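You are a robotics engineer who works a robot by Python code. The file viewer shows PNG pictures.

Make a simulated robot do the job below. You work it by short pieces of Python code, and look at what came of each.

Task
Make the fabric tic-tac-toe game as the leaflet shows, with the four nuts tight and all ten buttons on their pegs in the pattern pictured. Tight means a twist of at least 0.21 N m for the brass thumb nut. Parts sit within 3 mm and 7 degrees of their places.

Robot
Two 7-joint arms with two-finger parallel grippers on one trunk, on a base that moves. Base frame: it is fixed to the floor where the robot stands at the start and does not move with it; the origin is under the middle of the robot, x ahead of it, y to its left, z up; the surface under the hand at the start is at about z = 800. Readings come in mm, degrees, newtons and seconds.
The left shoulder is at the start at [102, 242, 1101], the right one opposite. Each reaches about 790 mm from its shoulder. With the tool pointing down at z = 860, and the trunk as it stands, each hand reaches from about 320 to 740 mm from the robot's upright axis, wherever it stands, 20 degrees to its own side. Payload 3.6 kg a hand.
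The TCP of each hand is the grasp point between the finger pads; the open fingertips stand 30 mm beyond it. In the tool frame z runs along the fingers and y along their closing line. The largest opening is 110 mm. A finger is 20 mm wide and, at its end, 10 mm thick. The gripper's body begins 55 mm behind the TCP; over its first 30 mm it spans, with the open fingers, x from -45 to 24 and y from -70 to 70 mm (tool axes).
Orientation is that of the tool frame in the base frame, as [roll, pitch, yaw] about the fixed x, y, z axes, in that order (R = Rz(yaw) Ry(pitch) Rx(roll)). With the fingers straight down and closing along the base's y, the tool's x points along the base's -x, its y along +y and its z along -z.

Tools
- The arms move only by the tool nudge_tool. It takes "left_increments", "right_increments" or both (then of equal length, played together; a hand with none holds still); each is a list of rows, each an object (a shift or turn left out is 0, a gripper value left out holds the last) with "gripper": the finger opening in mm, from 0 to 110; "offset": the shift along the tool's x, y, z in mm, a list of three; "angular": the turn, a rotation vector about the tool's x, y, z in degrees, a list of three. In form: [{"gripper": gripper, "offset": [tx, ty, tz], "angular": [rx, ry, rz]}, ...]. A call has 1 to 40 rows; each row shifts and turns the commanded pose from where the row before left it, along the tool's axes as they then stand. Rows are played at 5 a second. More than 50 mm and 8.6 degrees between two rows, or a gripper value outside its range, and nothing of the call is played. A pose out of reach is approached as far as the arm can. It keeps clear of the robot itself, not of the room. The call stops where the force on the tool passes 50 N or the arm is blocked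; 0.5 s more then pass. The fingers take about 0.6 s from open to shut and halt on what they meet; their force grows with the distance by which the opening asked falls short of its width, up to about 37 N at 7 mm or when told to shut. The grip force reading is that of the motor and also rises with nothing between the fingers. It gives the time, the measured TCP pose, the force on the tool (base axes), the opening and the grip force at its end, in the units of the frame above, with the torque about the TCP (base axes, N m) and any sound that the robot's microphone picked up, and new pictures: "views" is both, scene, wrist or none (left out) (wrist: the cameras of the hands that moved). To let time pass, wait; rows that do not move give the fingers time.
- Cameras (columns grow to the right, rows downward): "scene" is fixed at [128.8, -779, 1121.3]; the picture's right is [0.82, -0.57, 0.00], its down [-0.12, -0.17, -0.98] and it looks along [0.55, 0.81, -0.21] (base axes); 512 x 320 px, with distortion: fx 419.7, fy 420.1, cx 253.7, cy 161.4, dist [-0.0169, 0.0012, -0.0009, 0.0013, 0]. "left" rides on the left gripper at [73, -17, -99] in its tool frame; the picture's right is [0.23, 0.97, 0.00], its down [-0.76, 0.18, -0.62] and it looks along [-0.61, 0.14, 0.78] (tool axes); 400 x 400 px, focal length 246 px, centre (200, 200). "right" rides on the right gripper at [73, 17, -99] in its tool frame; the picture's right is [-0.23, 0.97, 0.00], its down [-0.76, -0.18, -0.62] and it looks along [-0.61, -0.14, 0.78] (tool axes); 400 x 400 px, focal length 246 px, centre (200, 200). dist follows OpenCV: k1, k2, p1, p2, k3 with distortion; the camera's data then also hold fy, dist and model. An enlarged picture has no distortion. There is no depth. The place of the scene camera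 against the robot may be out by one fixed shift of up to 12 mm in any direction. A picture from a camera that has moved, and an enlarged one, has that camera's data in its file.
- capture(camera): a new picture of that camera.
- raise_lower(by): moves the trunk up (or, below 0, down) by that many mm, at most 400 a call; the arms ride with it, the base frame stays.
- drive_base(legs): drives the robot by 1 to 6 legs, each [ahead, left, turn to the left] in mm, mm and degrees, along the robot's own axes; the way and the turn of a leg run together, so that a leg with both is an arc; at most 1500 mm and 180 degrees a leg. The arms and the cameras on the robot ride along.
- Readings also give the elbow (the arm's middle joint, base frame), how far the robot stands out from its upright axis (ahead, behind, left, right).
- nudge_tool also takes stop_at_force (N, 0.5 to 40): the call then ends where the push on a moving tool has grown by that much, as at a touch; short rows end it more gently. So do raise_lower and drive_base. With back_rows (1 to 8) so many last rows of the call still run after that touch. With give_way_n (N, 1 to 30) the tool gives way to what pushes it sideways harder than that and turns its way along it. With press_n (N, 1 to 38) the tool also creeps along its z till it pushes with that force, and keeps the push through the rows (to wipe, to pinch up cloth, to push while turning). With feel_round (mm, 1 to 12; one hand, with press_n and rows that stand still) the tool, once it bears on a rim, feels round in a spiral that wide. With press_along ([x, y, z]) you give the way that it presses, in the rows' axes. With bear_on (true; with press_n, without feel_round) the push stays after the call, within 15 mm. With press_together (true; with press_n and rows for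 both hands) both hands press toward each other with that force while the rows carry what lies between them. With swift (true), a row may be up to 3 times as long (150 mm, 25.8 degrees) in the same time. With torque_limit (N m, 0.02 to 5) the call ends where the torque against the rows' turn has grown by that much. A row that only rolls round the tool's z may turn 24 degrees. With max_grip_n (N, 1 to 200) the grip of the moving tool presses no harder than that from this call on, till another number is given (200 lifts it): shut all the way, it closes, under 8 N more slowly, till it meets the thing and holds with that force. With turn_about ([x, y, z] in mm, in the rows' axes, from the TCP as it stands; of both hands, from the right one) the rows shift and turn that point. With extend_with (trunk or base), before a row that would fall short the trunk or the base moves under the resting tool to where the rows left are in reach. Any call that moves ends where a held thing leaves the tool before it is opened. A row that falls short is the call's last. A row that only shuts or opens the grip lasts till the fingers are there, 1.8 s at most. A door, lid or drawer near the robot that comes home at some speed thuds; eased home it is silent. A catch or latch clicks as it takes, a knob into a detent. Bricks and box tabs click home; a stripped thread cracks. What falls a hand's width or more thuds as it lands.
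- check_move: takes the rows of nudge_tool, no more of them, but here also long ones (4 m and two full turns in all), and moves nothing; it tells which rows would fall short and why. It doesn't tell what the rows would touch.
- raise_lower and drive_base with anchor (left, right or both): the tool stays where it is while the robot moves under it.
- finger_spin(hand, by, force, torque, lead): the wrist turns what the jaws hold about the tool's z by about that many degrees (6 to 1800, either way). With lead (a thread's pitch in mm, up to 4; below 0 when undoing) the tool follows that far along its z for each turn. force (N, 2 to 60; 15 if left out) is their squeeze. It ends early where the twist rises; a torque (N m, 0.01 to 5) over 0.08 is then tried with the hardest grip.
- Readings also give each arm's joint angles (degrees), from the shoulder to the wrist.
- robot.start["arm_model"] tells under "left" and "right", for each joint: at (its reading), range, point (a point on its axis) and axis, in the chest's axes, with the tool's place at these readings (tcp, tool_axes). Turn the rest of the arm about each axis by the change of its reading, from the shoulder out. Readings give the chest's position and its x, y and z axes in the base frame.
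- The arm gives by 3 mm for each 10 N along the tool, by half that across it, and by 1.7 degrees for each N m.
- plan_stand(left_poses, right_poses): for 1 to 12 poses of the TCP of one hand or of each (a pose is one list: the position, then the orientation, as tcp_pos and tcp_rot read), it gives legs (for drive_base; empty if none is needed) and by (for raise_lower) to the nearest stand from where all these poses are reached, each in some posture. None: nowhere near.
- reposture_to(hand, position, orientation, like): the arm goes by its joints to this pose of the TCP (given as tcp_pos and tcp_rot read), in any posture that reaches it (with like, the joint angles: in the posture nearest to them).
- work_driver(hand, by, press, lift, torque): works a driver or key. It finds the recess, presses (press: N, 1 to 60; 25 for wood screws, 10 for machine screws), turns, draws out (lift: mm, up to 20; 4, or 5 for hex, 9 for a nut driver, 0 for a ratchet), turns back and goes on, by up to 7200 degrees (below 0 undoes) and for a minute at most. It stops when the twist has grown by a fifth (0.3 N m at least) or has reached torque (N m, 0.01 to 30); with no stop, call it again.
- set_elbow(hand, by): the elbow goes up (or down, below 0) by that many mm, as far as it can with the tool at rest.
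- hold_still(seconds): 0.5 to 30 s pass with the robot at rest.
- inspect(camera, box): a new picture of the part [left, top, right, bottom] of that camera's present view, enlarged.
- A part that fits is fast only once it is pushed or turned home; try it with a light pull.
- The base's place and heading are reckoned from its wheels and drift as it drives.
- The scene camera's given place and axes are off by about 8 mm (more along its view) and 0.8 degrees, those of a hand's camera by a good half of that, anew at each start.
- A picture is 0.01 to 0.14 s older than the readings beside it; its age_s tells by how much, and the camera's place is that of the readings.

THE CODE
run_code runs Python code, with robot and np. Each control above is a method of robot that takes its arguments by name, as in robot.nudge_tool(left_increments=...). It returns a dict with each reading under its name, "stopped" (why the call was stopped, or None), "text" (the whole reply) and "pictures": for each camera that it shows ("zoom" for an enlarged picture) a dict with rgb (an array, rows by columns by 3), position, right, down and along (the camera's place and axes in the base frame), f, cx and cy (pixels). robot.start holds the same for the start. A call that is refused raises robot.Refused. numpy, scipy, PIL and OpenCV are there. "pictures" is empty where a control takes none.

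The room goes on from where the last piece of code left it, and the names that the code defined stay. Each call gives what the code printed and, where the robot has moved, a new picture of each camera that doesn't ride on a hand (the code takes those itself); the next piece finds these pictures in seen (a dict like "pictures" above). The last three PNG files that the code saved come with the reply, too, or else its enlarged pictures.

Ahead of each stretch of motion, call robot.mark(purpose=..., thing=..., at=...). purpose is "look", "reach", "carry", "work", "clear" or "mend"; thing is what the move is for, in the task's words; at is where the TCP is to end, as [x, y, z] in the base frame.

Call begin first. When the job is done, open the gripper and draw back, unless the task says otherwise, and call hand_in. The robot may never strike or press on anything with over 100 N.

Request:
begin()

```text
The code runs in /workdir/runs/start0.
t: 0.0
left_tcp_pos: [351.5, 214.7, 1080.9]
left_tcp_rot: [-179.8, 0.1, -180.0]
left_contact_force: [-0.3, 0.5, -0.6]
left_wrist_torque: [0.0, 0.02, 0.05]
left_gripper_width: 110.0
left_grasp_force: 0.0
left_joint angles: [142.4, 55.9, -95.6, 130.9, 163.9, -118.0, 115.6]
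left_elbow: [258.5, 484.1, 1225.2]
right_tcp_pos: [451.9, -145.5, 1056.7]
right_tcp_rot: [-180.0, -0.1, 179.9]
right_contact_force: [-1.2, 0.2, -0.3]
right_wrist_torque: [0.0, 0.01, 0.02]
right_gripper_width: 110.2
right_grasp_force: 0.0
right_joint angles: [132.9, 37.8, -98.6, 110.6, -101.0, 111.3, -145.0]
right_elbow: [334.2, -410.8, 1226.7]
trunk travel left (down, up): [-219.0, 544.0]
robot x, y, heading: [0.7, -2.6, 0.0]
stands out: [509.0, 270.0, 548.0, 475.0]
chest position: [83.9, -1.9, 1105.6]
chest axes: [[0.9731, 0.0, -0.2303], [0.0, 1.0, 0.0], [0.2303, 0.0, 0.9731]]
at 0 s; pictures: scene
```

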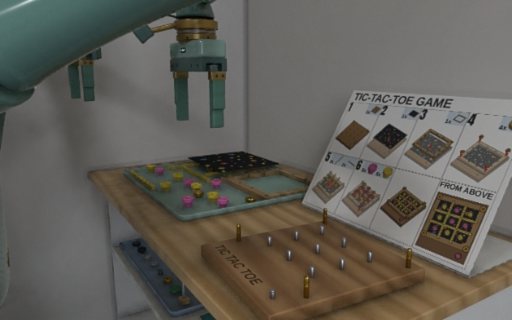

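```python
from PIL import Image
import json
print(robot.start.keys())
print(robot.start['arm_model'])
def save(p,name):
    Image.fromarray(p['rgb']).save(name)
r=robot.inspect(camera='scene',box=[300,80,512,280]); save(r['pictures']['zoom'],'z1.png'); print(r['pictures']['zoom']['rgb'].shape)
r=robot.capture(camera='left'); L0=r['pictures']['left']; save(L0,'l.png')
r=robot.capture(camera='right'); R0=r['pictures']['right']; save(R0,'r.png')
print({k:v for k,v in R0.items() if k!='rgb'})
```

```text
dict_keys(['stopped', 'text', 't', 'left_tcp_pos', 'left_tcp_rot', 'left_contact_force', 'left_wrist_torque', 'left_gripper_width', 'left_grasp_force', 'left_joint angles', 'left_elbow', 'right_tcp_pos', 'right_tcp_rot', 'right_contact_force', 'right_wrist_torque', 'right_gripper_width', 'right_grasp_force', 'right_joint angles', 'right_elbow', 'trunk travel left (down, up)', 'robot x, y, heading', 'stands out', 'chest position', 'chest axes', 'pictures', 'arm_model'])
{'left': {'at': [142.39, 55.87, -95.64, 130.93, 163.86, -118.01, 115.63], 'range': [[-66.0, 170.0], [-23.0, 147.0], [-147.0, 147.0], [2.0, 144.0], [-164.0, 164.0], [-164.0, 164.0], [-172.0, 172.0]], 'point': [[19.3, 173.6, 0.2], [19.3, 241.7, 0.2], [51.3, 319.1, 41.8], [143.0, 483.7, 156.2], [181.3, 402.4, 191.8], [223.3, 213.6, 222.4], [236.0, 213.5, 168.9]], 'axis': [[0.0, -1.0, 0.0], [-0.7925, 0.0, 0.6098], [-0.3421, -0.8278, -0.4447], [0.7391, 0.0551, -0.6713], [-0.2143, 0.9641, -0.1567], [-0.8757, 0.3739, 0.3057], [-0.2311, 0.0009, 0.9729]], 'slides': [False, False, False, False, False, False, False], 'tcp': [267.2, 213.4, 37.6], 'tool_axes': [[-0.9729, -0.0014, -0.2311], [-0.0012, 1.0, -0.0012], [0.2311, -0.0009, -0.9729]]}, 'right': {'at': [132.95, 37.82, -98.58, 110.56, -100.98, 111.34, -144.98], 'range':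 [[-66.0, 170.0], [-23.0, 147.0], [-147.0, 147.0], [2.0, 144.0], [-164.0, 164.0], [-164.0, 164.0], [-172.0, 172.0]], 'point': [[19.3, -173.7, 0.1], [19.3, -241.8, 0.1], [73.4, -299.2, 50.6], [215.5, -410.3, 177.0], [265.2, -331.8, 203.7], [325.5, -146.4, 222.5], [338.1, -146.4, 168.9]], 'axis': [[0.0, -1.0, 0.0], [0.6818, 0.0, -0.7316], [0.5779, -0.6132, 0.5385], [-0.6072, 0.1178, 0.7857], [0.3076, 0.9467, 0.0958], [-0.3687, 0.709, -0.6012], [0.2299, -0.0002, -0.9732]], 'slides': [False, False, False, False, False, False, False], 'tcp': [369.2, -146.4, 37.5], 'tool_axes': [[-0.9732, -0.0002, -0.2299], [-0.0002, 1.0, -0.0002], [0.2299, -0.0002, -0.9732]]}}
(320, 512, 3)
{'position': array([ 380.1, -129.9, 1155.6]), 'right': array([ 2.266e-01,  9.740e-01, -4.000e-04]), 'down': array([ 0.7612, -0.1769,  0.6239]), 'along': array([ 0.6076, -0.1416, -0.7815]), 'f': 246.5, 'cx': 200.0, 'cy': 200.0, 'age_s': 0.034}
at 0 s; pictures: z1.png, l.png, r.png
```

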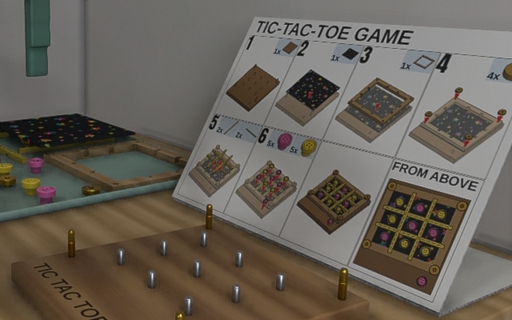

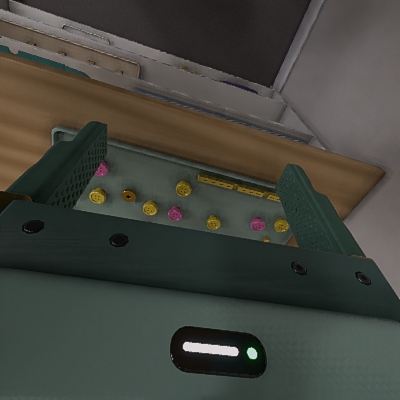

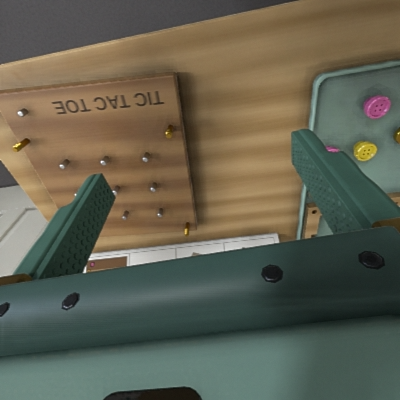

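```python
def zoom(cam,box,name,scale=2):
    r=robot.inspect(camera=cam,box=box); p=r['pictures']['zoom']
    im=Image.fromarray(p['rgb']); 
    if scale!=1: im=im.resize((int(im.width*scale),int(im.height*scale)),Image.LANCZOS)
    im.save(name); return p
p=zoom('scene',[335,88,435,168],'z1.png');print({k:v for k,v in p.items() if k!='rgb'},p['rgb'].shape)
p=zoom('scene',[412,95,512,185],'z2.png')
p=zoom('scene',[305,145,395,225],'z3.png')
```

```text
{'position': array([ 128.8, -779. , 1121.3]), 'right': array([ 0.8246, -0.5657,  0.    ]), 'down': array([-0.1185, -0.1727, -0.9778]), 'along': array([ 0.5531,  0.8063, -0.2094]), 'f': 1676.9, 'cx': -269.1, 'cy': 293.1, 'age_s': 0.042} (320, 512, 3)
at 0 s; pictures: z1.png, z2.png, z3.png
```

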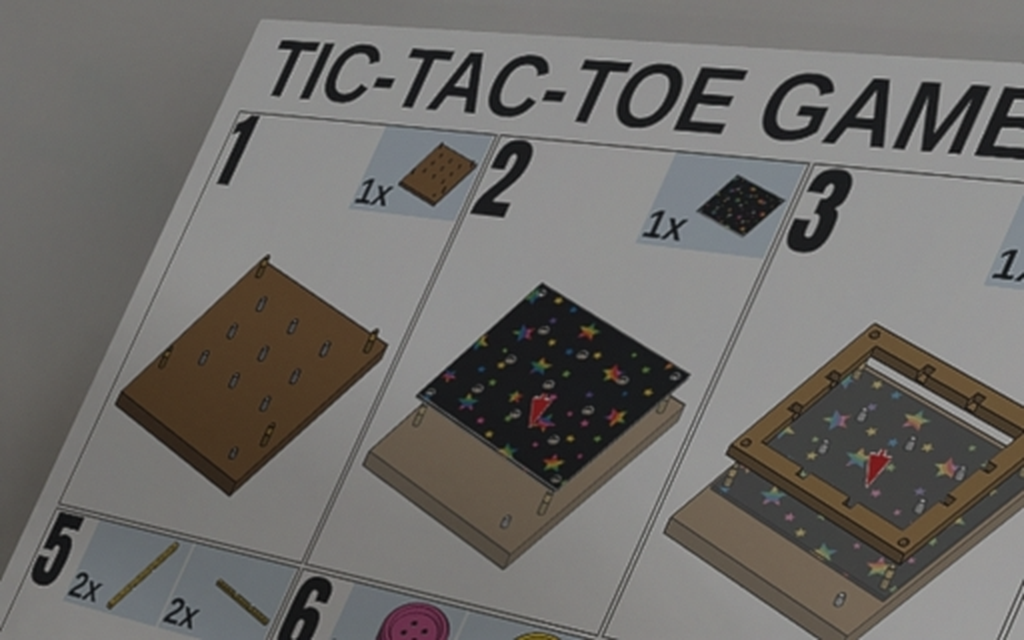

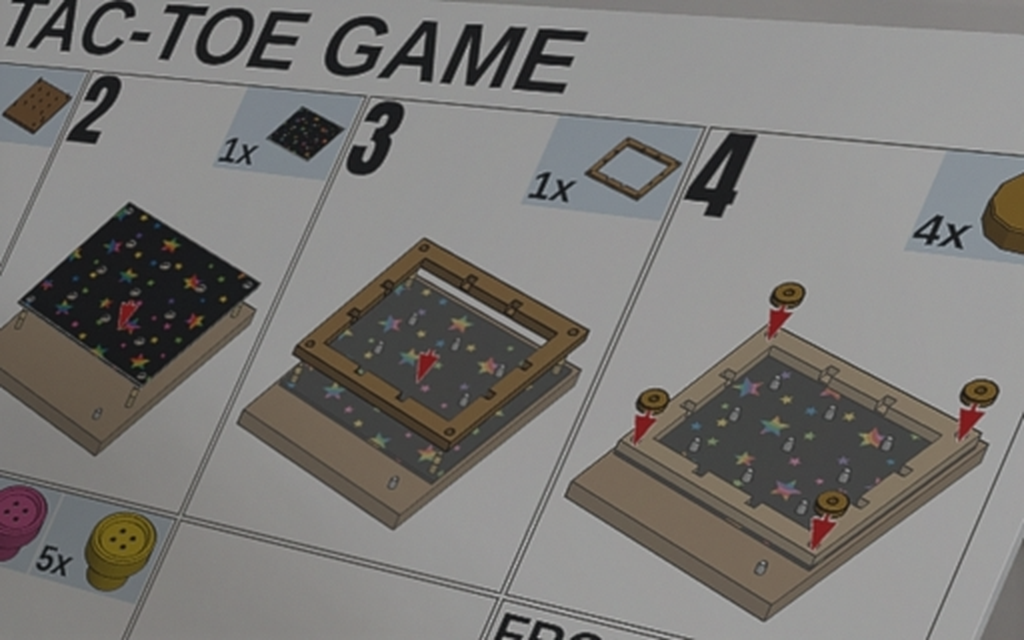

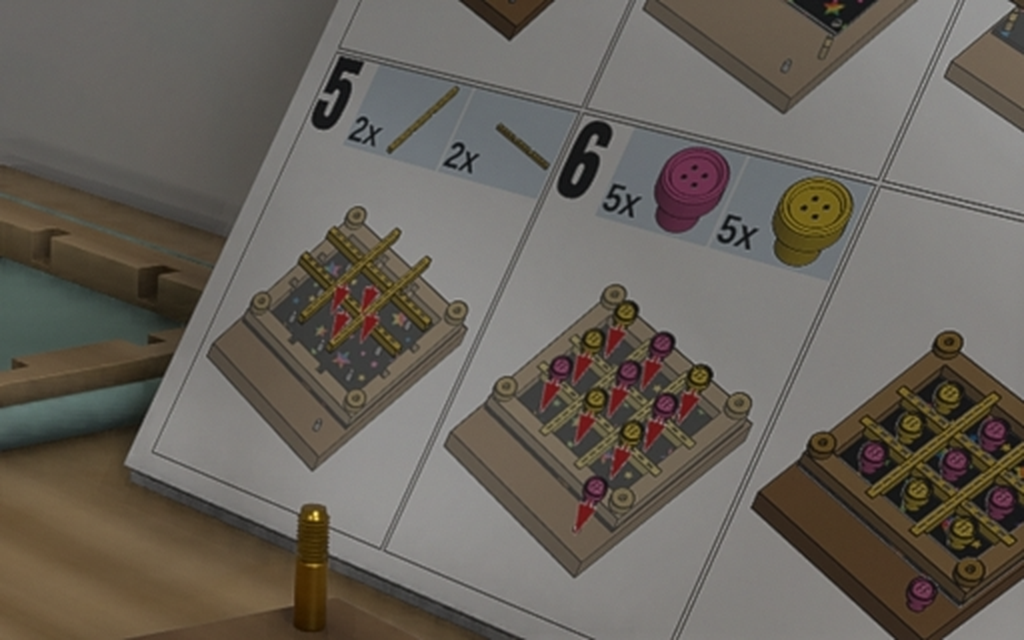

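```python
p=zoom('scene',[405,180,500,270],'z1.png')
p=zoom('scene',[370,170,440,240],'z2.png')
p=zoom('scene',[110,140,320,230],'z3.png')
```

```text
at 0 s; pictures: z1.png, z2.png, z3.png
```

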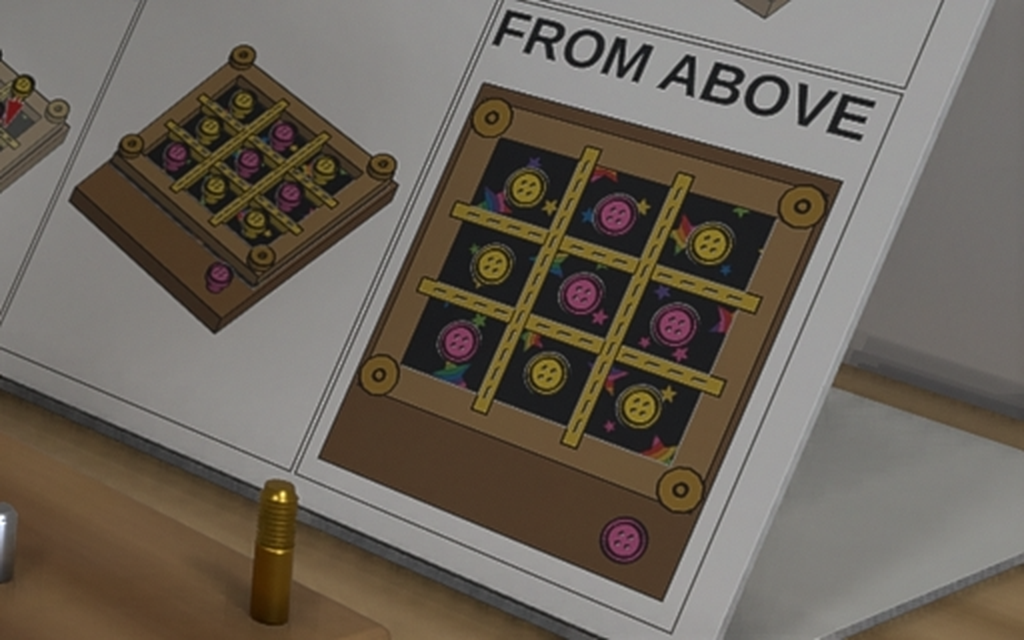

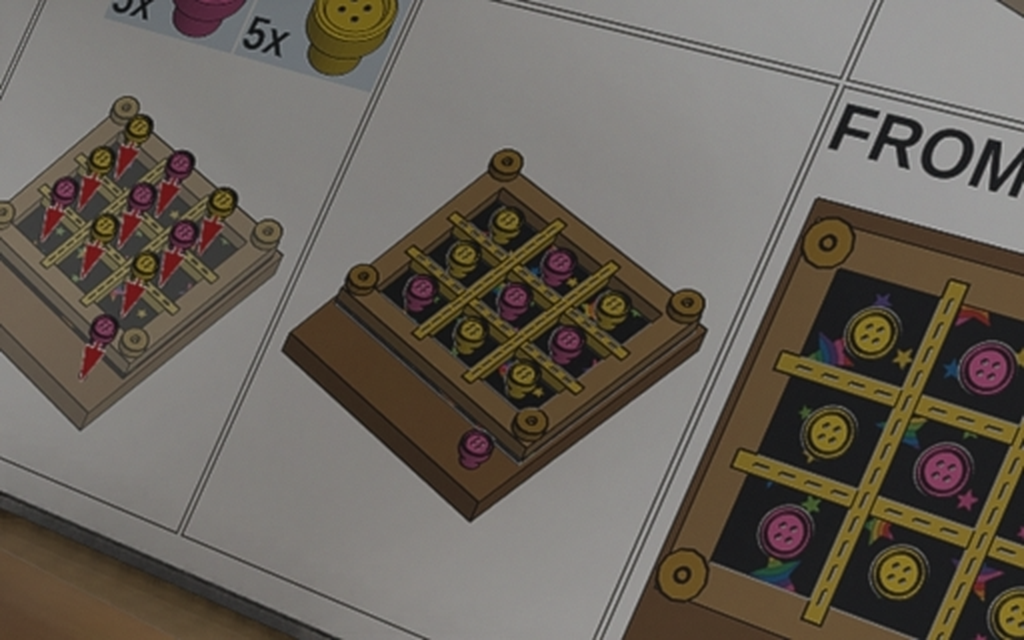

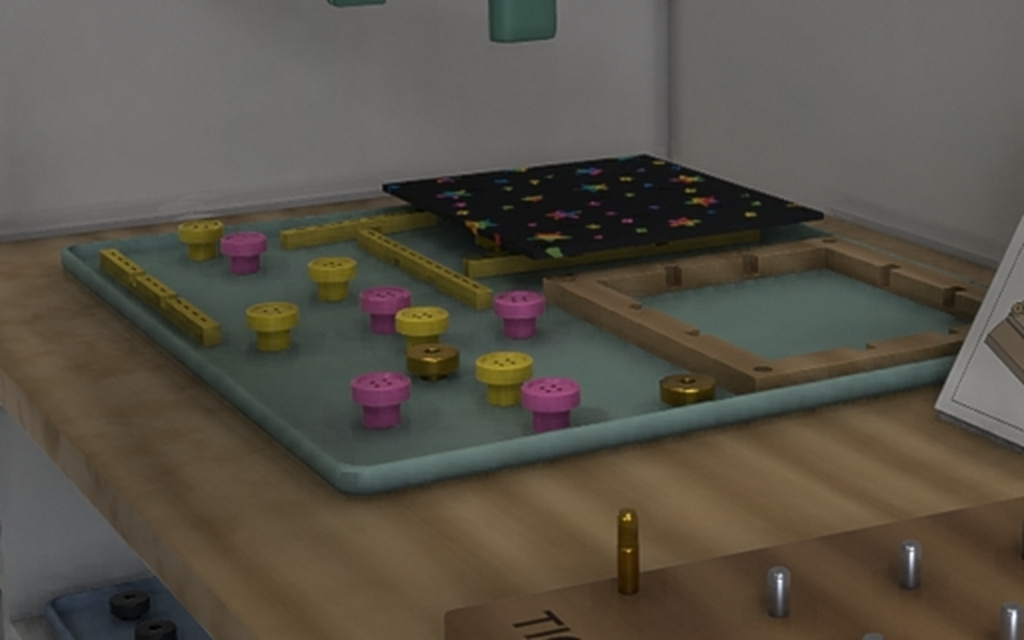

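```python
p=zoom('scene',[180,140,285,195],'z1.png')
p=zoom('scene',[115,155,205,210],'z2.png')
p=zoom('scene',[215,155,320,215],'z3.png')
```

```text
at 0 s; pictures: z1.png, z2.png, z3.png
```

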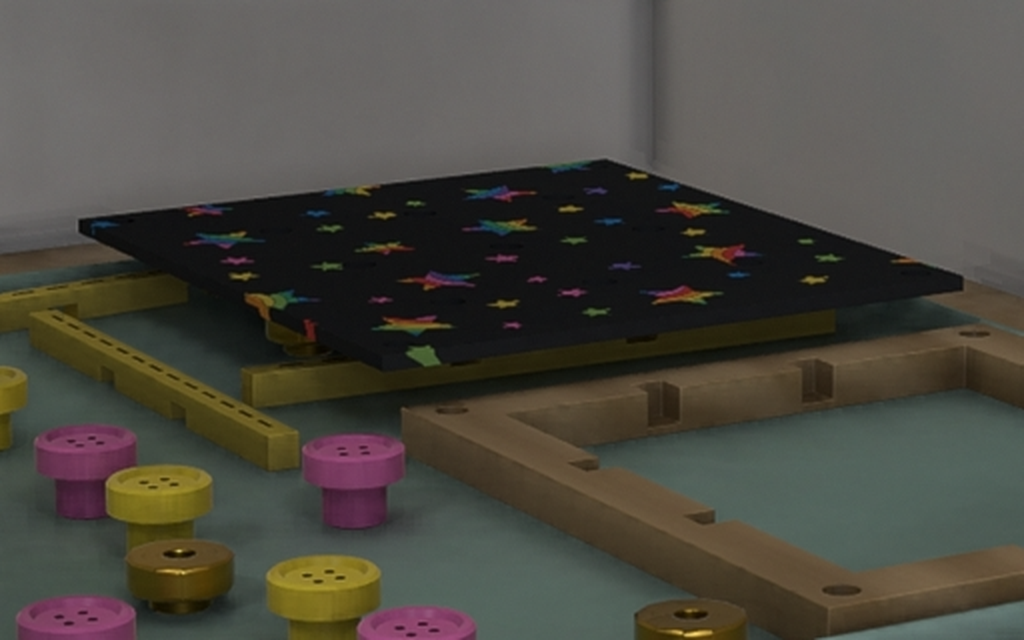

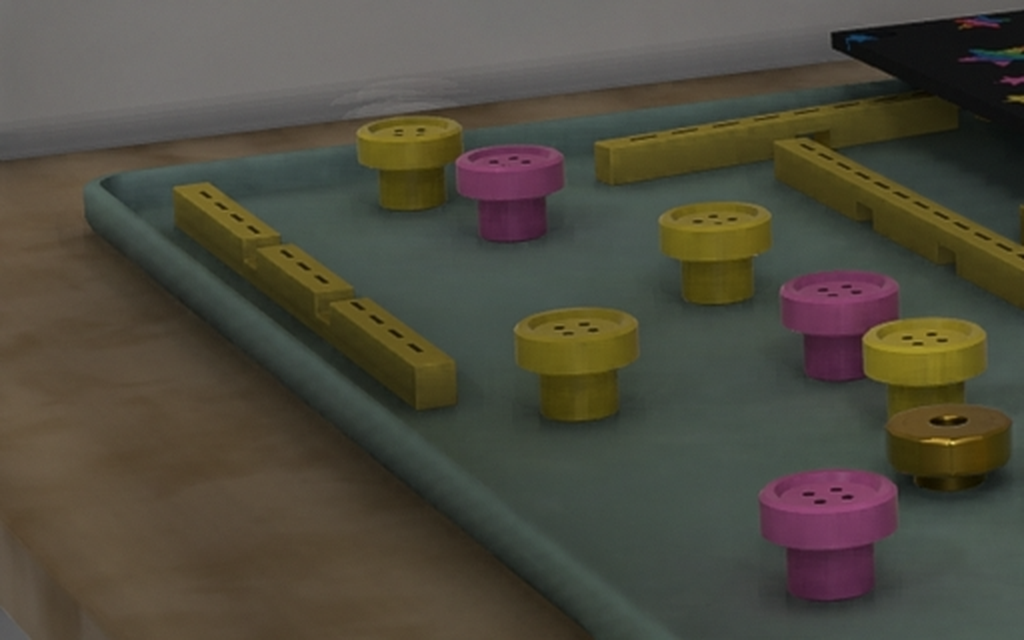

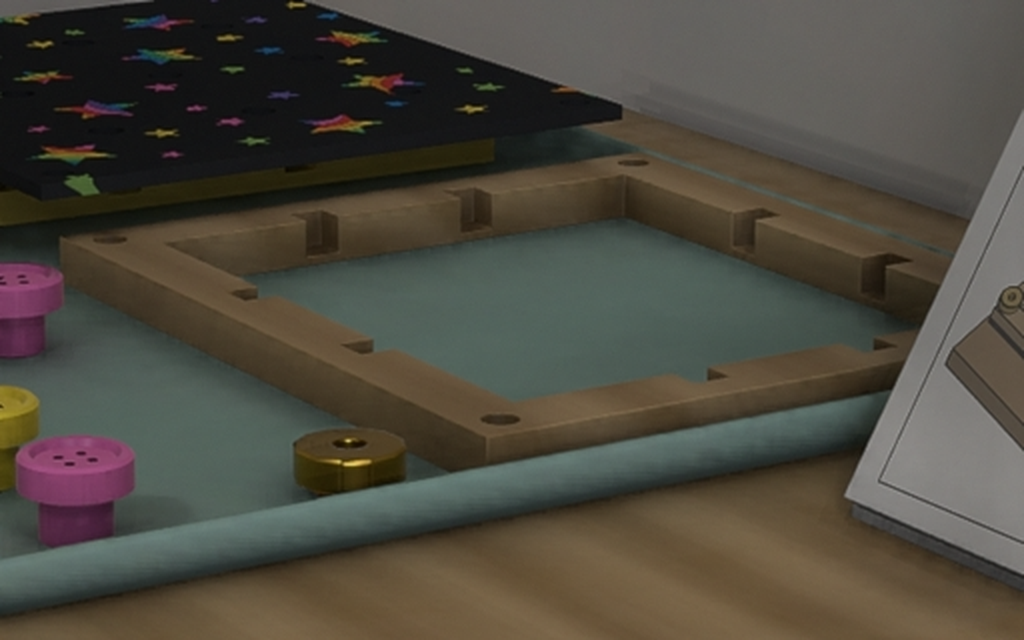

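```python
p=zoom('scene',[195,200,435,320],'z1.png')
p=zoom('left',[60,110,310,260],'z2.png')
p=zoom('right',[0,50,230,280],'z3.png')
```

```text
at 0 s; pictures: z1.png, z2.png, z3.png
```

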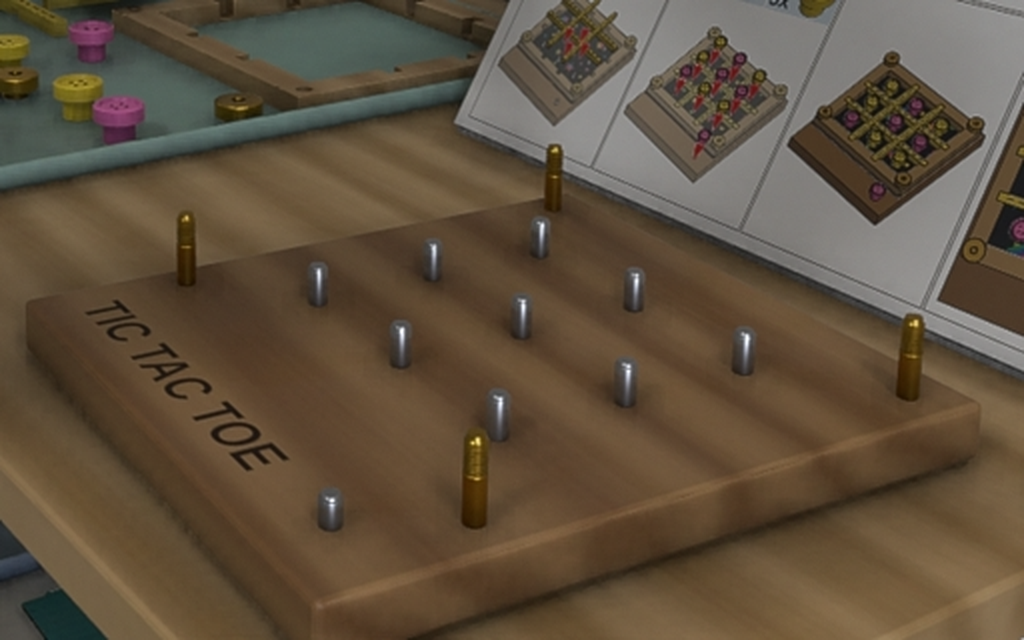

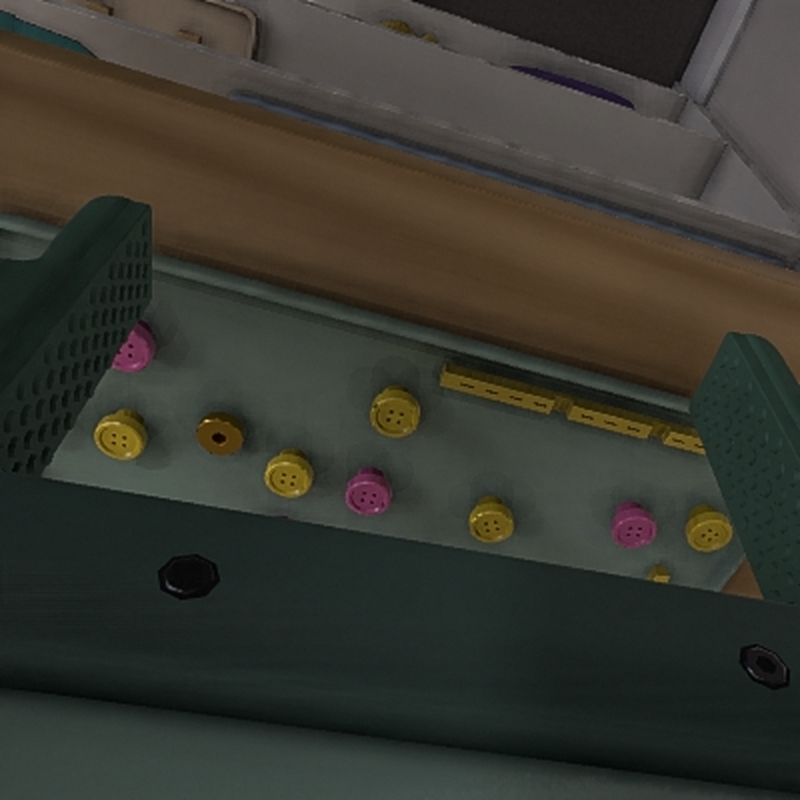

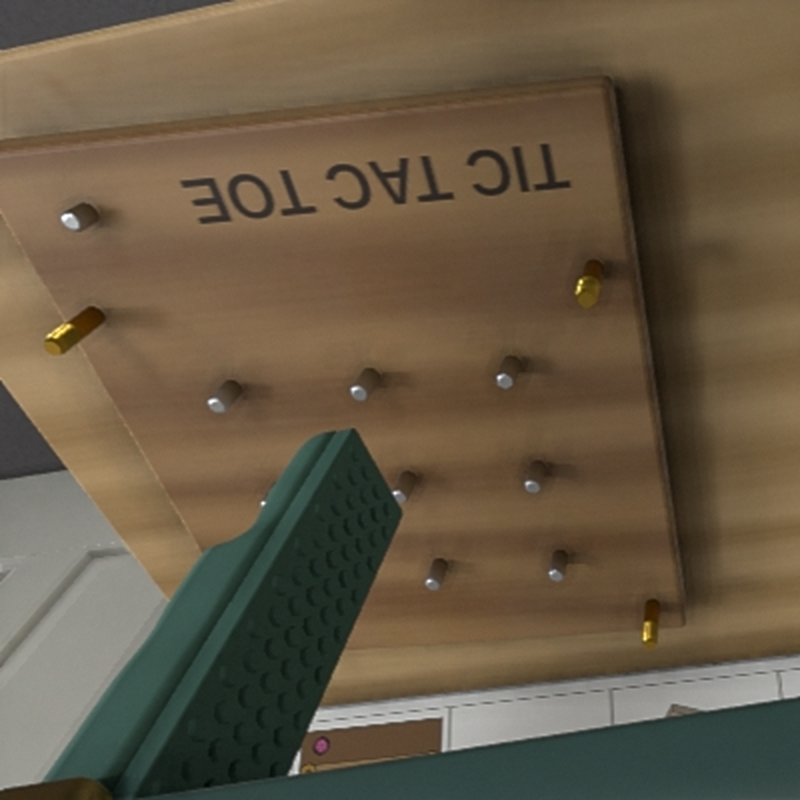

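```python
import cv2
from scipy.spatial.transform import Rotation as Rot
from scipy.optimize import least_squares
np.set_printoptions(precision=1,suppress=True,linewidth=150)
def ray(p,u,v):
    d=np.array(p['right'])*(u-p['cx'])/p['f']+np.array(p['down'])*(v-p['cy'])/p.get('fy',p['f'])+np.array(p['along'])
    return np.array(p['position'],float),d/np.linalg.norm(d)
def onz(p,u,v,z):
    o,d=ray(p,u,v); return o+d*(z-o[2])/d[2]
def proj(p,X):
    X=np.asarray(X,float)-p['position']; z=X@p['along']
    return np.stack([p['cx']+p['f']*(X@p['right'])/z,p['cy']+p.get('fy',p['f'])*(X@p['down'])/z],-1)
def tri(rays):
    A=np.zeros((3,3));b=np.zeros(3)
    for o,d in rays:
        M=np.eye(3)-np.outer(d,d);A+=M;b+=M@o
    X=np.linalg.solve(A,b)
    return X,[round(float(np.linalg.norm((np.eye(3)-np.outer(d,d))@(X-o))),1) for o,d in rays]
Z={}
def zm(cam,box,key):
    p=robot.inspect(camera=cam,box=box)['pictures']['zoom'];Z[key]=p;return p
sb=zm('scene',[195,200,435,320],'sb'); rb=zm('right',[0,50,230,280],'rb')
st=zm('scene',[110,140,320,230],'st'); lt=zm('left',[60,110,310,260],'lt')
h=lambda p,u,v: ray(p,(u+.5)/2-.5,(v+.5)/2-.5)
pairs={'studNL_base':((186,283),(595,266)),'studNL_top':((186,213),(587,296)),'studNR_base':((474,523),(97,316)),'studNR_top':((476,431),(55,346)),
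'studFL_base':((553,209),(652,605)),'studFL_top':((555,146),(649,641)),'p10 top':((330,492),(70,221)),'pNL top':((318,265),(504,380)),'pNM':((401,323),(359,392)),'pNR':((498,392),(215,405)),'pFL':((540,220),(556,573)),'cornerNL':((27,303),(606,84))}
for k,(a,b) in pairs.items():
    print(k,*tri([h(sb,*a),h(rb,*b)]))
pairs={'y1':((272,311),(395,415)),'y2':((504,360),(119,440)),'nut':((432,351),(219,437)),'y3':((422,315),(289,479)),'p':((385,294),(368,497)),'y4':((332,263),(491,525)),'p2':((243,238),(633,529)),'y5':((200,225),(709,533))}
for k,(a,b) in pairs.items():
    print(k,*tri([h(st,*a),h(lt,*b)]))
```

```text
studNL_base [ 496.7 -197.3  832.8] [1.2, 1.2]
studNL_top [ 496.3 -197.3  863.1] [0.6, 0.6]
studNR_base [ 472.4 -402.   829.8] [0.8, 0.8]
studNR_top [ 471.9 -401.   860. ] [0.2, 0.2]
studFL_base [ 677.6 -222.6  834.3] [0.5, 0.5]
studFL_top [ 675.9 -222.7  863.6] [1.1, 1.1]
p10 top [ 434.3 -377.9  841.2] [0.7, 0.7]
pNL top [ 528.6 -244.1  848.9] [0.6, 0.6]
pNM [ 521.4 -304.5  848. ] [0.2, 0.2]
pNR [ 513.7 -365.8  847.4] [0.2, 0.2]
pFL [ 634.2 -258.3  848.9] [0.4, 0.4]
cornerNL [ 436.  -174.6  830.8] [1.7, 1.7]
y1 [534.5 224.7 834.6] [3.4, 3.4]
y2 [592.3  76.6 831.5] [5.8, 5.8]
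nut [580.7 130.6 826. ] [4.9, 4.9]
y3 [596.8 173.2 833. ] [4.9, 4.9]
p [598.3 220.3 834.6] [4.5, 4.5]
y4 [601.4 296.3 836.7] [4.2, 4.2]
p2 [581.2 379.3 839.4] [3.1, 3.1]
y5 [571.6 423.9 841. ] [2.4, 2.4]
at 0 s; pictures: 018_zoom.png, 019_zoom.png, 020_zoom.png
```

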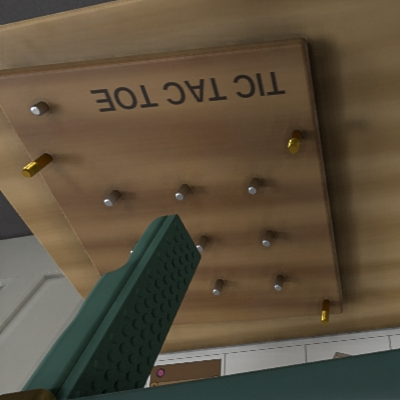

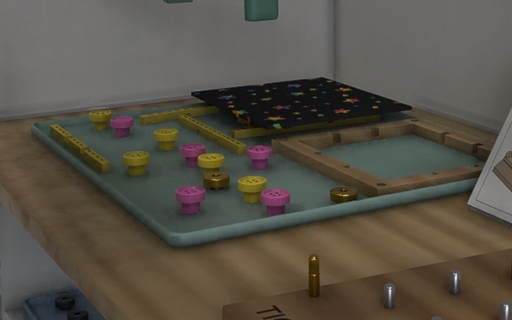

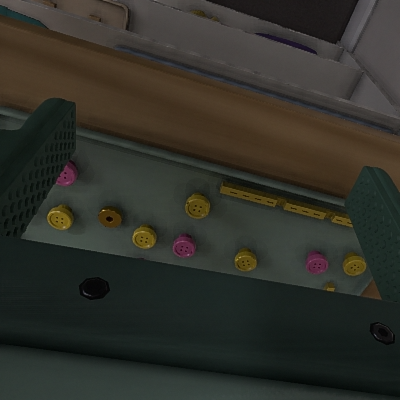

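```python
sf=zm('scene',[180,140,285,195],'sf'); sfr=zm('scene',[215,155,320,215],'sfr')
def hz(p,u,v,z): return onz(p,(u+.5)/2-.5,(v+.5)/2-.5,z)
for z in [810,815,820,825,830,835,840,845]:
    H=[hz(sfr,*q,z) for q in [(110,239),(632,162),(500,419)]]
    F=[hz(sf,*q,z) for q in [(79,219),(606,159),(962,277),(384,357)]]
    print(z,'frame',H[0][:2],H[1][:2],H[2][:2],round(np.linalg.norm(H[0]-H[1])),round(np.linalg.norm(H[0]-H[2])),'fab',[f[:2] for f in F],[round(np.linalg.norm(F[i]-F[i-1])) for i in range(4)])
p=zoom('scene',[195,155,245,185],'z1.png')
p=zoom('scene',[40,0,260,135],'z2.png')
p=zoom('scene',[60,150,320,320],'z3.png')
```

```text
810 frame [757.5 284.7] [956.1 276.4] [742.9  59.4] 199 226 fab [array([792.7, 621. ]), array([1025.9,  611.1]), array([1007.,  348.]), array([775.4, 357.8])] [264, 233, 264, 232]
815 frame [747.4 267.6] [942.9 259.4] [733.1  45.9] 196 222 fab [array([782. , 598.5]), array([1011.5,  588.8]), array([992.9, 329.9]), array([765. , 339.6])] [259, 230, 260, 228]
820 frame [737.3 250.5] [929.6 242.5] [723.2  32.4] 192 219 fab [array([771.3, 576. ]), array([997. , 566.5]), array([978.8, 311.8]), array([754.7, 321.3])] [255, 226, 255, 224]
825 frame [727.2 233.4] [916.3 225.5] [713.3  19. ] 189 215 fab [array([760.7, 553.5]), array([982.6, 544.1]), array([964.7, 293.7]), array([744.3, 303.1])] [251, 222, 251, 221]
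830 frame [717.1 216.4] [903.  208.6] [703.5   5.5] 186 211 fab [array([750., 531.]), array([968.2, 521.8]), array([950.6, 275.6]), array([733.9, 284.8])] [247, 218, 247, 217]
835 frame [707.  199.3] [889.7 191.6] [693.6  -8. ] 183 208 fab [array([739.4, 508.5]), array([953.8, 499.5]), array([936.4, 257.5]), array([723.5, 266.5])] [243, 215, 243, 213]
840 frame [696.9 182.2] [876.4 174.7] [683.8 -21.4] 180 204 fab [array([728.7, 486.1]), array([939.4, 477.2]), array([922.3, 239.4]), array([713.1, 248.3])] [238, 211, 238, 209]
845 frame [686.8 165.1] [863.1 157.7] [673.9 -34.9] 176 200 fab [array([718. , 463.6]), array([925. , 454.8]), array([908.2, 221.3]), array([702.7, 230. ])] [234, 207, 234, 206]
at 0 s; pictures: z1.png, z2.png, z3.png
```

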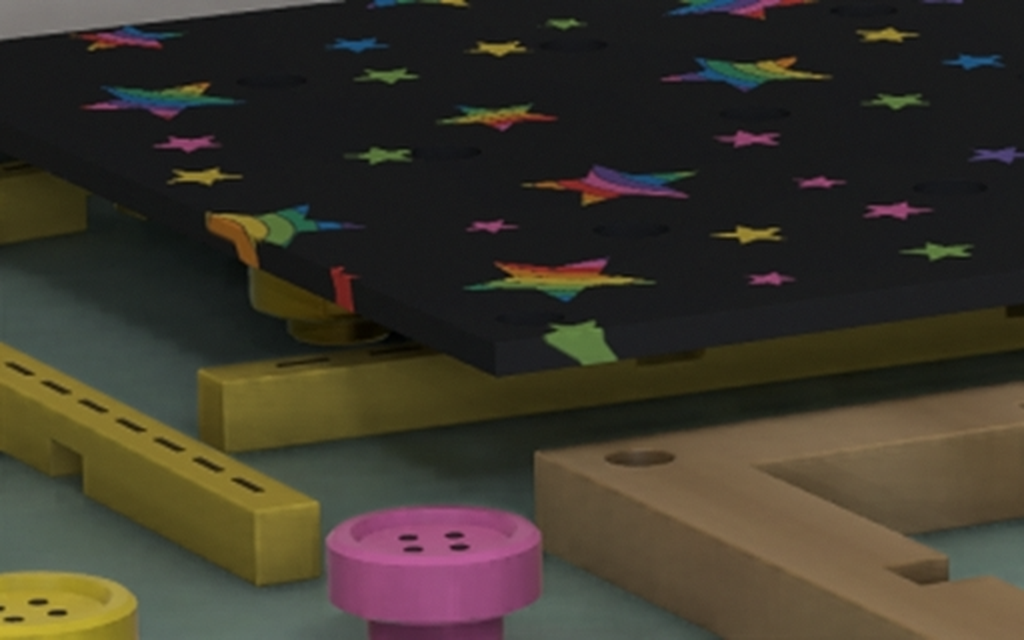

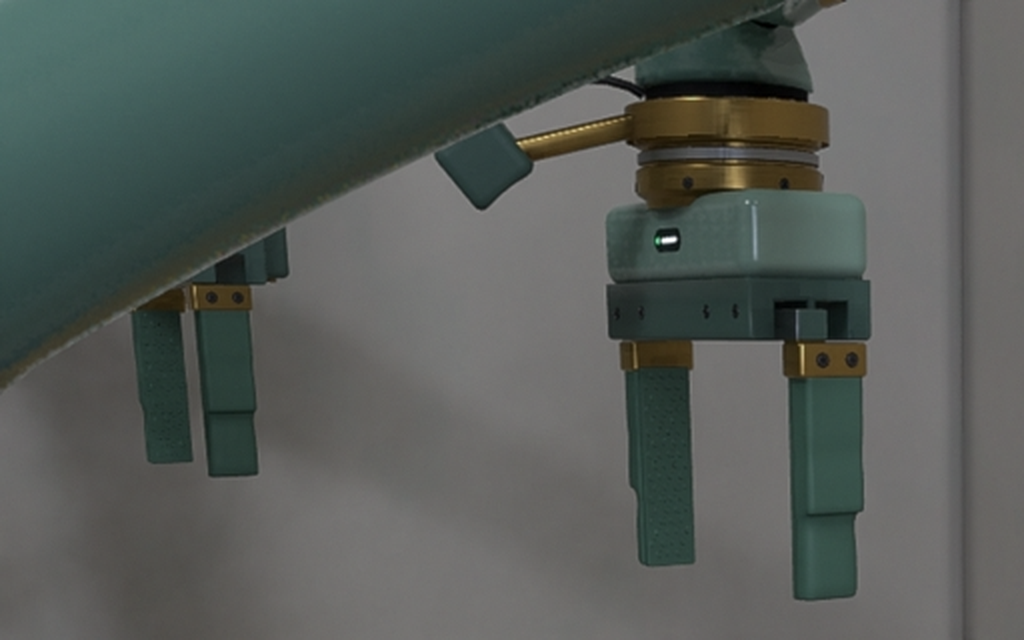

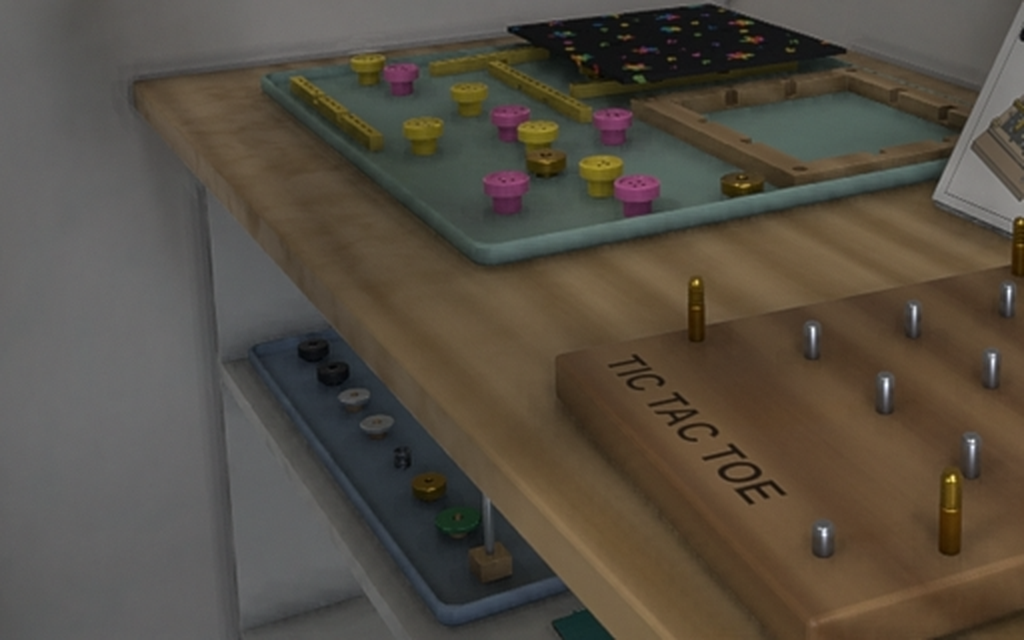

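```python
s3=zm('scene',[60,150,320,320],'s3'); sall=zm('scene',[0,0,512,320],'sall')
Image.fromarray(sall['rgb']).resize((1536,960),Image.LANCZOS).save('z1.png')
for z in (810,820):
    print('z',z)
    for n,q in {'table FL':(134,80),'front edge':(680,600),'left edge':(560,36),'tray nl':(264,76),'tray nr':(482,248),'leaflet':(935,205)}.items(): print(n,hz(s3,*q,z))
    for q in [(0,62),(400,0)]: print('front edge R', onz(R0,*q,z))
    for q in [(0,52),(386,168),(345,220)]: print('edge L', onz(L0,*q,z))
print(robot.start['text'])
def pose(p,rpy): return list(p)+list(rpy)
for lp,rp in [([815,470,865,180,0,90],[805,215,865,180,0,-90]),([590,-185,880,180,0,83],[560,-440,880,180,0,-97])]:
    print(robot.plan_stand(left_poses=[lp],right_poses=[rp])['text'])
```

```text
z 810
table FL [429.5 593.2 810. ]
front edge [ 393.  -347.7  810. ]
left edge [814.4 550.9 810. ]
tray nl [525.6 545.3 810. ]
tray nr [493.3  34.4 810. ]
leaflet [766.7 -54.4 810. ]
front edge R [ 379.4 -384.5  810. ]
front edge R [426.7  82.7 810. ]
edge L [386.3 -44.6 810. ]
edge L [423.  559.8 810. ]
edge L [548.4 562.5 810. ]
z 820
table FL [419.9 549.1 820. ]
front edge [ 384.5 -361.5  820. ]
left edge [792.4 508.2 820. ]
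tray nl [512.9 502.7 820. ]
tray nr [481.6   8.3 820. ]
leaflet [746.2 -77.6 820. ]
front edge R [ 379.4 -377.1  820. ]
front edge R [425.4  76.5 820. ]
edge L [383.4 -38.1 820. ]
edge L [419.1 549.9 820. ]
edge L [541.2 552.6 820. ]
t: 0.0
left_tcp_pos: [351.5, 214.7, 1080.9]
left_tcp_rot: [-179.8, 0.1, -180.0]
left_contact_force: [-0.3, 0.5, -0.6]
left_wrist_torque: [0.0, 0.02, 0.05]
left_gripper_width: 110.0
left_grasp_force: 0.0
left_joint angles: [142.4, 55.9, -95.6, 130.9, 163.9, -118.0, 115.6]
left_elbow: [258.5, 484.1, 1225.2]
right_tcp_pos: [451.9, -145.5, 1056.7]
right_tcp_rot: [-180.0, -0.1, 179.9]
right_contact_force: [-1.2, 0.2, -0.3]
right_wrist_torque: [0.0, 0.01, 0.02]
right_gripper_width: 110.2
right_grasp_force: 0.0
right_joint angles: [132.9, 37.8, -98.6, 110.6, -101.0, 111.3, -145.0]
right_elbow: [334.2, -410.8, 1226.7]
trunk travel left (down, up): [-219.0, 544.0]
robot x, y, heading: [0.7, -2.6, 0.0]
stands out: [509.0, 270.0, 548.0, 475.0]
chest position: [83.9, -1.9, 1105.6]
chest axes: [[0.9731, 0.0, -0.2303], [0.0, 1.0, 0.0], [0.2303, 0.0, 0.9731]]
legs: None
by: None
legs: [[75.0, -75.0, 0.0], [0.0, 0.0, -15.0]]
by: 0.0
at 0 s; pictures: scene, z1.png
```

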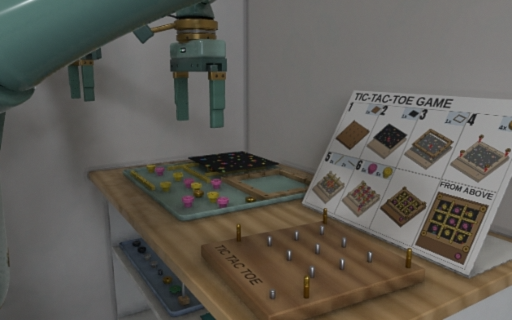

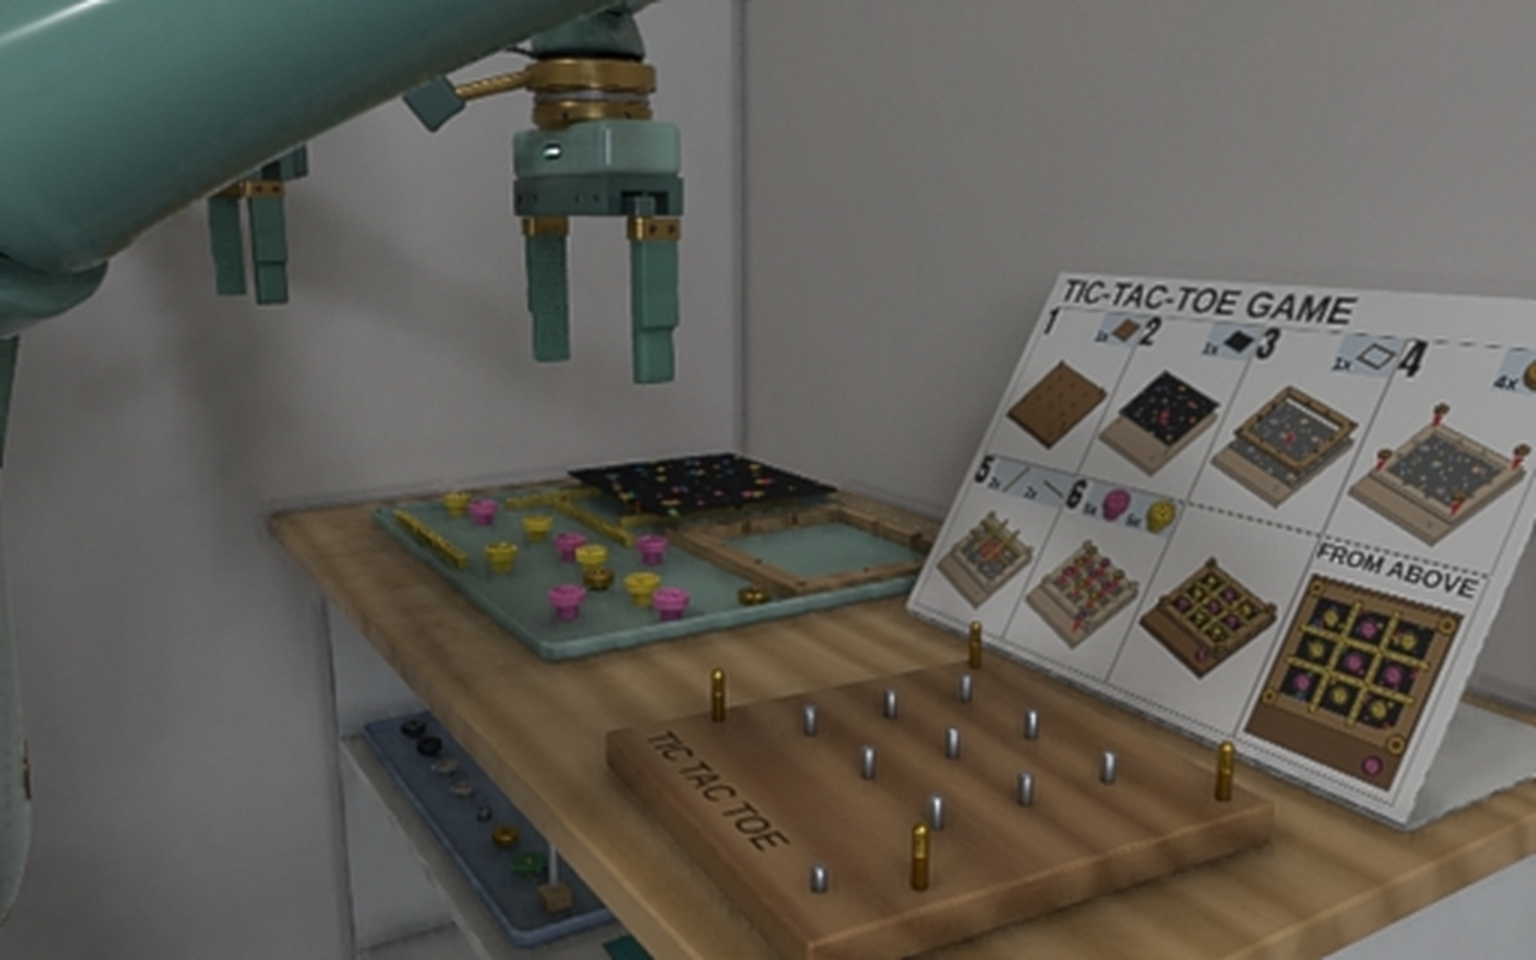

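```python
pl=zoom('left',[200,0,400,200],'z1.png')
for q in [(311,0),(272,90),(322,0),(280,92)]: print(q,onz(L0,*q,0),onz(L0,*q,100))
o,d=ray(sall,742/3,400/3); print('corner ray',[o+d*t for t in (1400,1500,1600,1700,1800)])
for name,lp,rp in [('yaw+-90',[815,470,865,180,0,90],[805,215,865,180,0,-90]),('180',[815,470,865,180,0,180],[805,215,865,180,0,180]),('in',[815,470,865,180,0,-90],[805,215,865,180,0,90])]:
    print(name,robot.plan_stand(left_poses=[lp],right_poses=[rp])['text'])
    print(' L',robot.plan_stand(left_poses=[lp])['text'])
    print(' R',robot.plan_stand(right_poses=[rp])['text'])
```

```text
(311, 0) [175.  593.7   0. ] [183.9 560.  100. ]
(272, 90) [501.6 580.2   0. ] [482.8 547.7 100. ]
(322, 0) [165.7 633.4   0. ] [175.4 596.4 100. ]
(280, 92) [501.3 618.9   0. ] [482.5 583.1 100. ]
corner ray [array([893.1, 376.5, 919.7]), array([947.7, 459.1, 905.3]), array([1002.3,  541.6,  890.9]), array([1056.9,  624.1,  876.5]), array([1111.4,  706.7,  862.1])]
yaw+-90 legs: None
by: None
 L legs: [[150.0, 75.0, 0.0], [0.0, 0.0, -30.0]]
by: -100.0
 R legs: [[150.0, 75.0, 0.0], [0.0, 0.0, 30.0]]
by: -100.0
180 legs: None
by: None
 L legs: [[150.0, 75.0, 0.0], [0.0, 0.0, -30.0]]
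by: -100.0
 R legs: [[150.0, 75.0, 0.0], [0.0, 0.0, 30.0]]
by: -100.0
in legs: None
by: None
 L legs: [[150.0, 75.0, 0.0], [0.0, 0.0, -30.0]]
by: -100.0
 R legs: [[150.0, 75.0, 0.0], [0.0, 0.0, 30.0]]
by: -100.0
at 0 s; pictures: scene, z1.png
```

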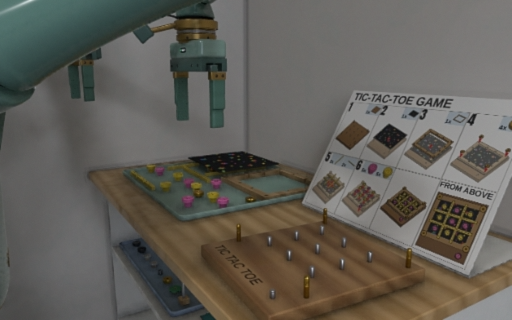

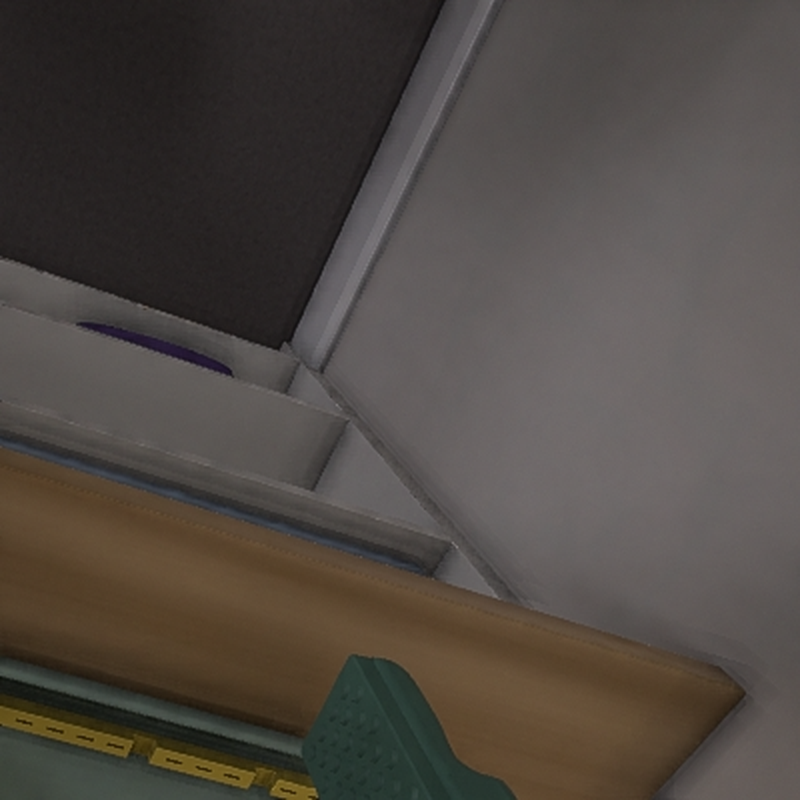

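```python
def Rz(a): return Rot.from_euler('z',a,degrees=True).as_matrix()
def virt(pose6,stand):
    p=Rz(-stand[2])@(np.array(pose6[:3],float)-[stand[0],stand[1],0])+[0.7,-2.6,0]
    return [float(x) for x in p]+[pose6[3],pose6[4],pose6[5]-stand[2]]
lp,rp=[815,470,865,180,0,87],[805,215,865,180,0,-93]
for stand in [(100,100,15),(100,150,25),(150,100,20),(150,150,20),(150,150,30),(100,200,20),(150,250,10),(50,100,20)]:
    r=robot.plan_stand(left_poses=[virt(lp,stand)],right_poses=[virt(rp,stand)])
    print(stand,r['legs'],r['by'])
for d in (600,650,700,750,800,850,900,950):
    r=robot.plan_stand(left_poses=[[d,125,865,180,0,90]],right_poses=[[d,-125,865,180,0,-90]])
    print(d,r['legs'],r['by'])
for d in (300,400,500):
    r=robot.check_move(left_increments=[{'offset':[-d,0,215]}]);print(d,r['text'])
```

```text
(100, 100, 15) [[150.0, -75.0, 0.0]] -100.0
(100, 150, 25) [[150.0, 0.0, 0.0], [0.0, 0.0, -15.0]] -100.0
(150, 100, 20) [[150.0, 0.0, 0.0]] -100.0
(150, 150, 20) [[150.0, 0.0, 0.0]] -100.0
(150, 150, 30) [[150.0, -75.0, 0.0], [0.0, 0.0, -15.0]] 0.0
(100, 200, 20) [[150.0, 0.0, 0.0], [0.0, 0.0, -15.0]] -100.0
(150, 250, 10) [[150.0, 0.0, 0.0]] 0.0
(50, 100, 20) [[150.0, -75.0, 0.0]] -100.0
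600 [] -100.0
650 [[75.0, 0.0, 0.0]] -100.0
700 [[150.0, 0.0, 0.0]] 0.0
750 [[150.0, 0.0, 0.0]] -100.0
800 [[150.0, 0.0, 0.0]] -100.0
850 [[150.0, 0.0, 0.0]] -100.0
900 None None
950 None None
300 every row is in reach
400 left hand would fall short: row 1 (row 1: the arm is stretched; short by 55.0 mm and 0.0 degrees; the last pose is in reach with the trunk moved by -150.0 mm; with extend_with the robot looks for a place from which the rows are in reach)
500 left hand would fall short: row 1 (row 1: the arm is stretched; short by 161.0 mm and 0.0 degrees; no clear posture reaches the last pose from here; it does with the base 200.0 mm ahead and 0.0 to the left; with extend_with the robot looks for a place from which the rows are in reach)
at 0 s; pictures: scene
```

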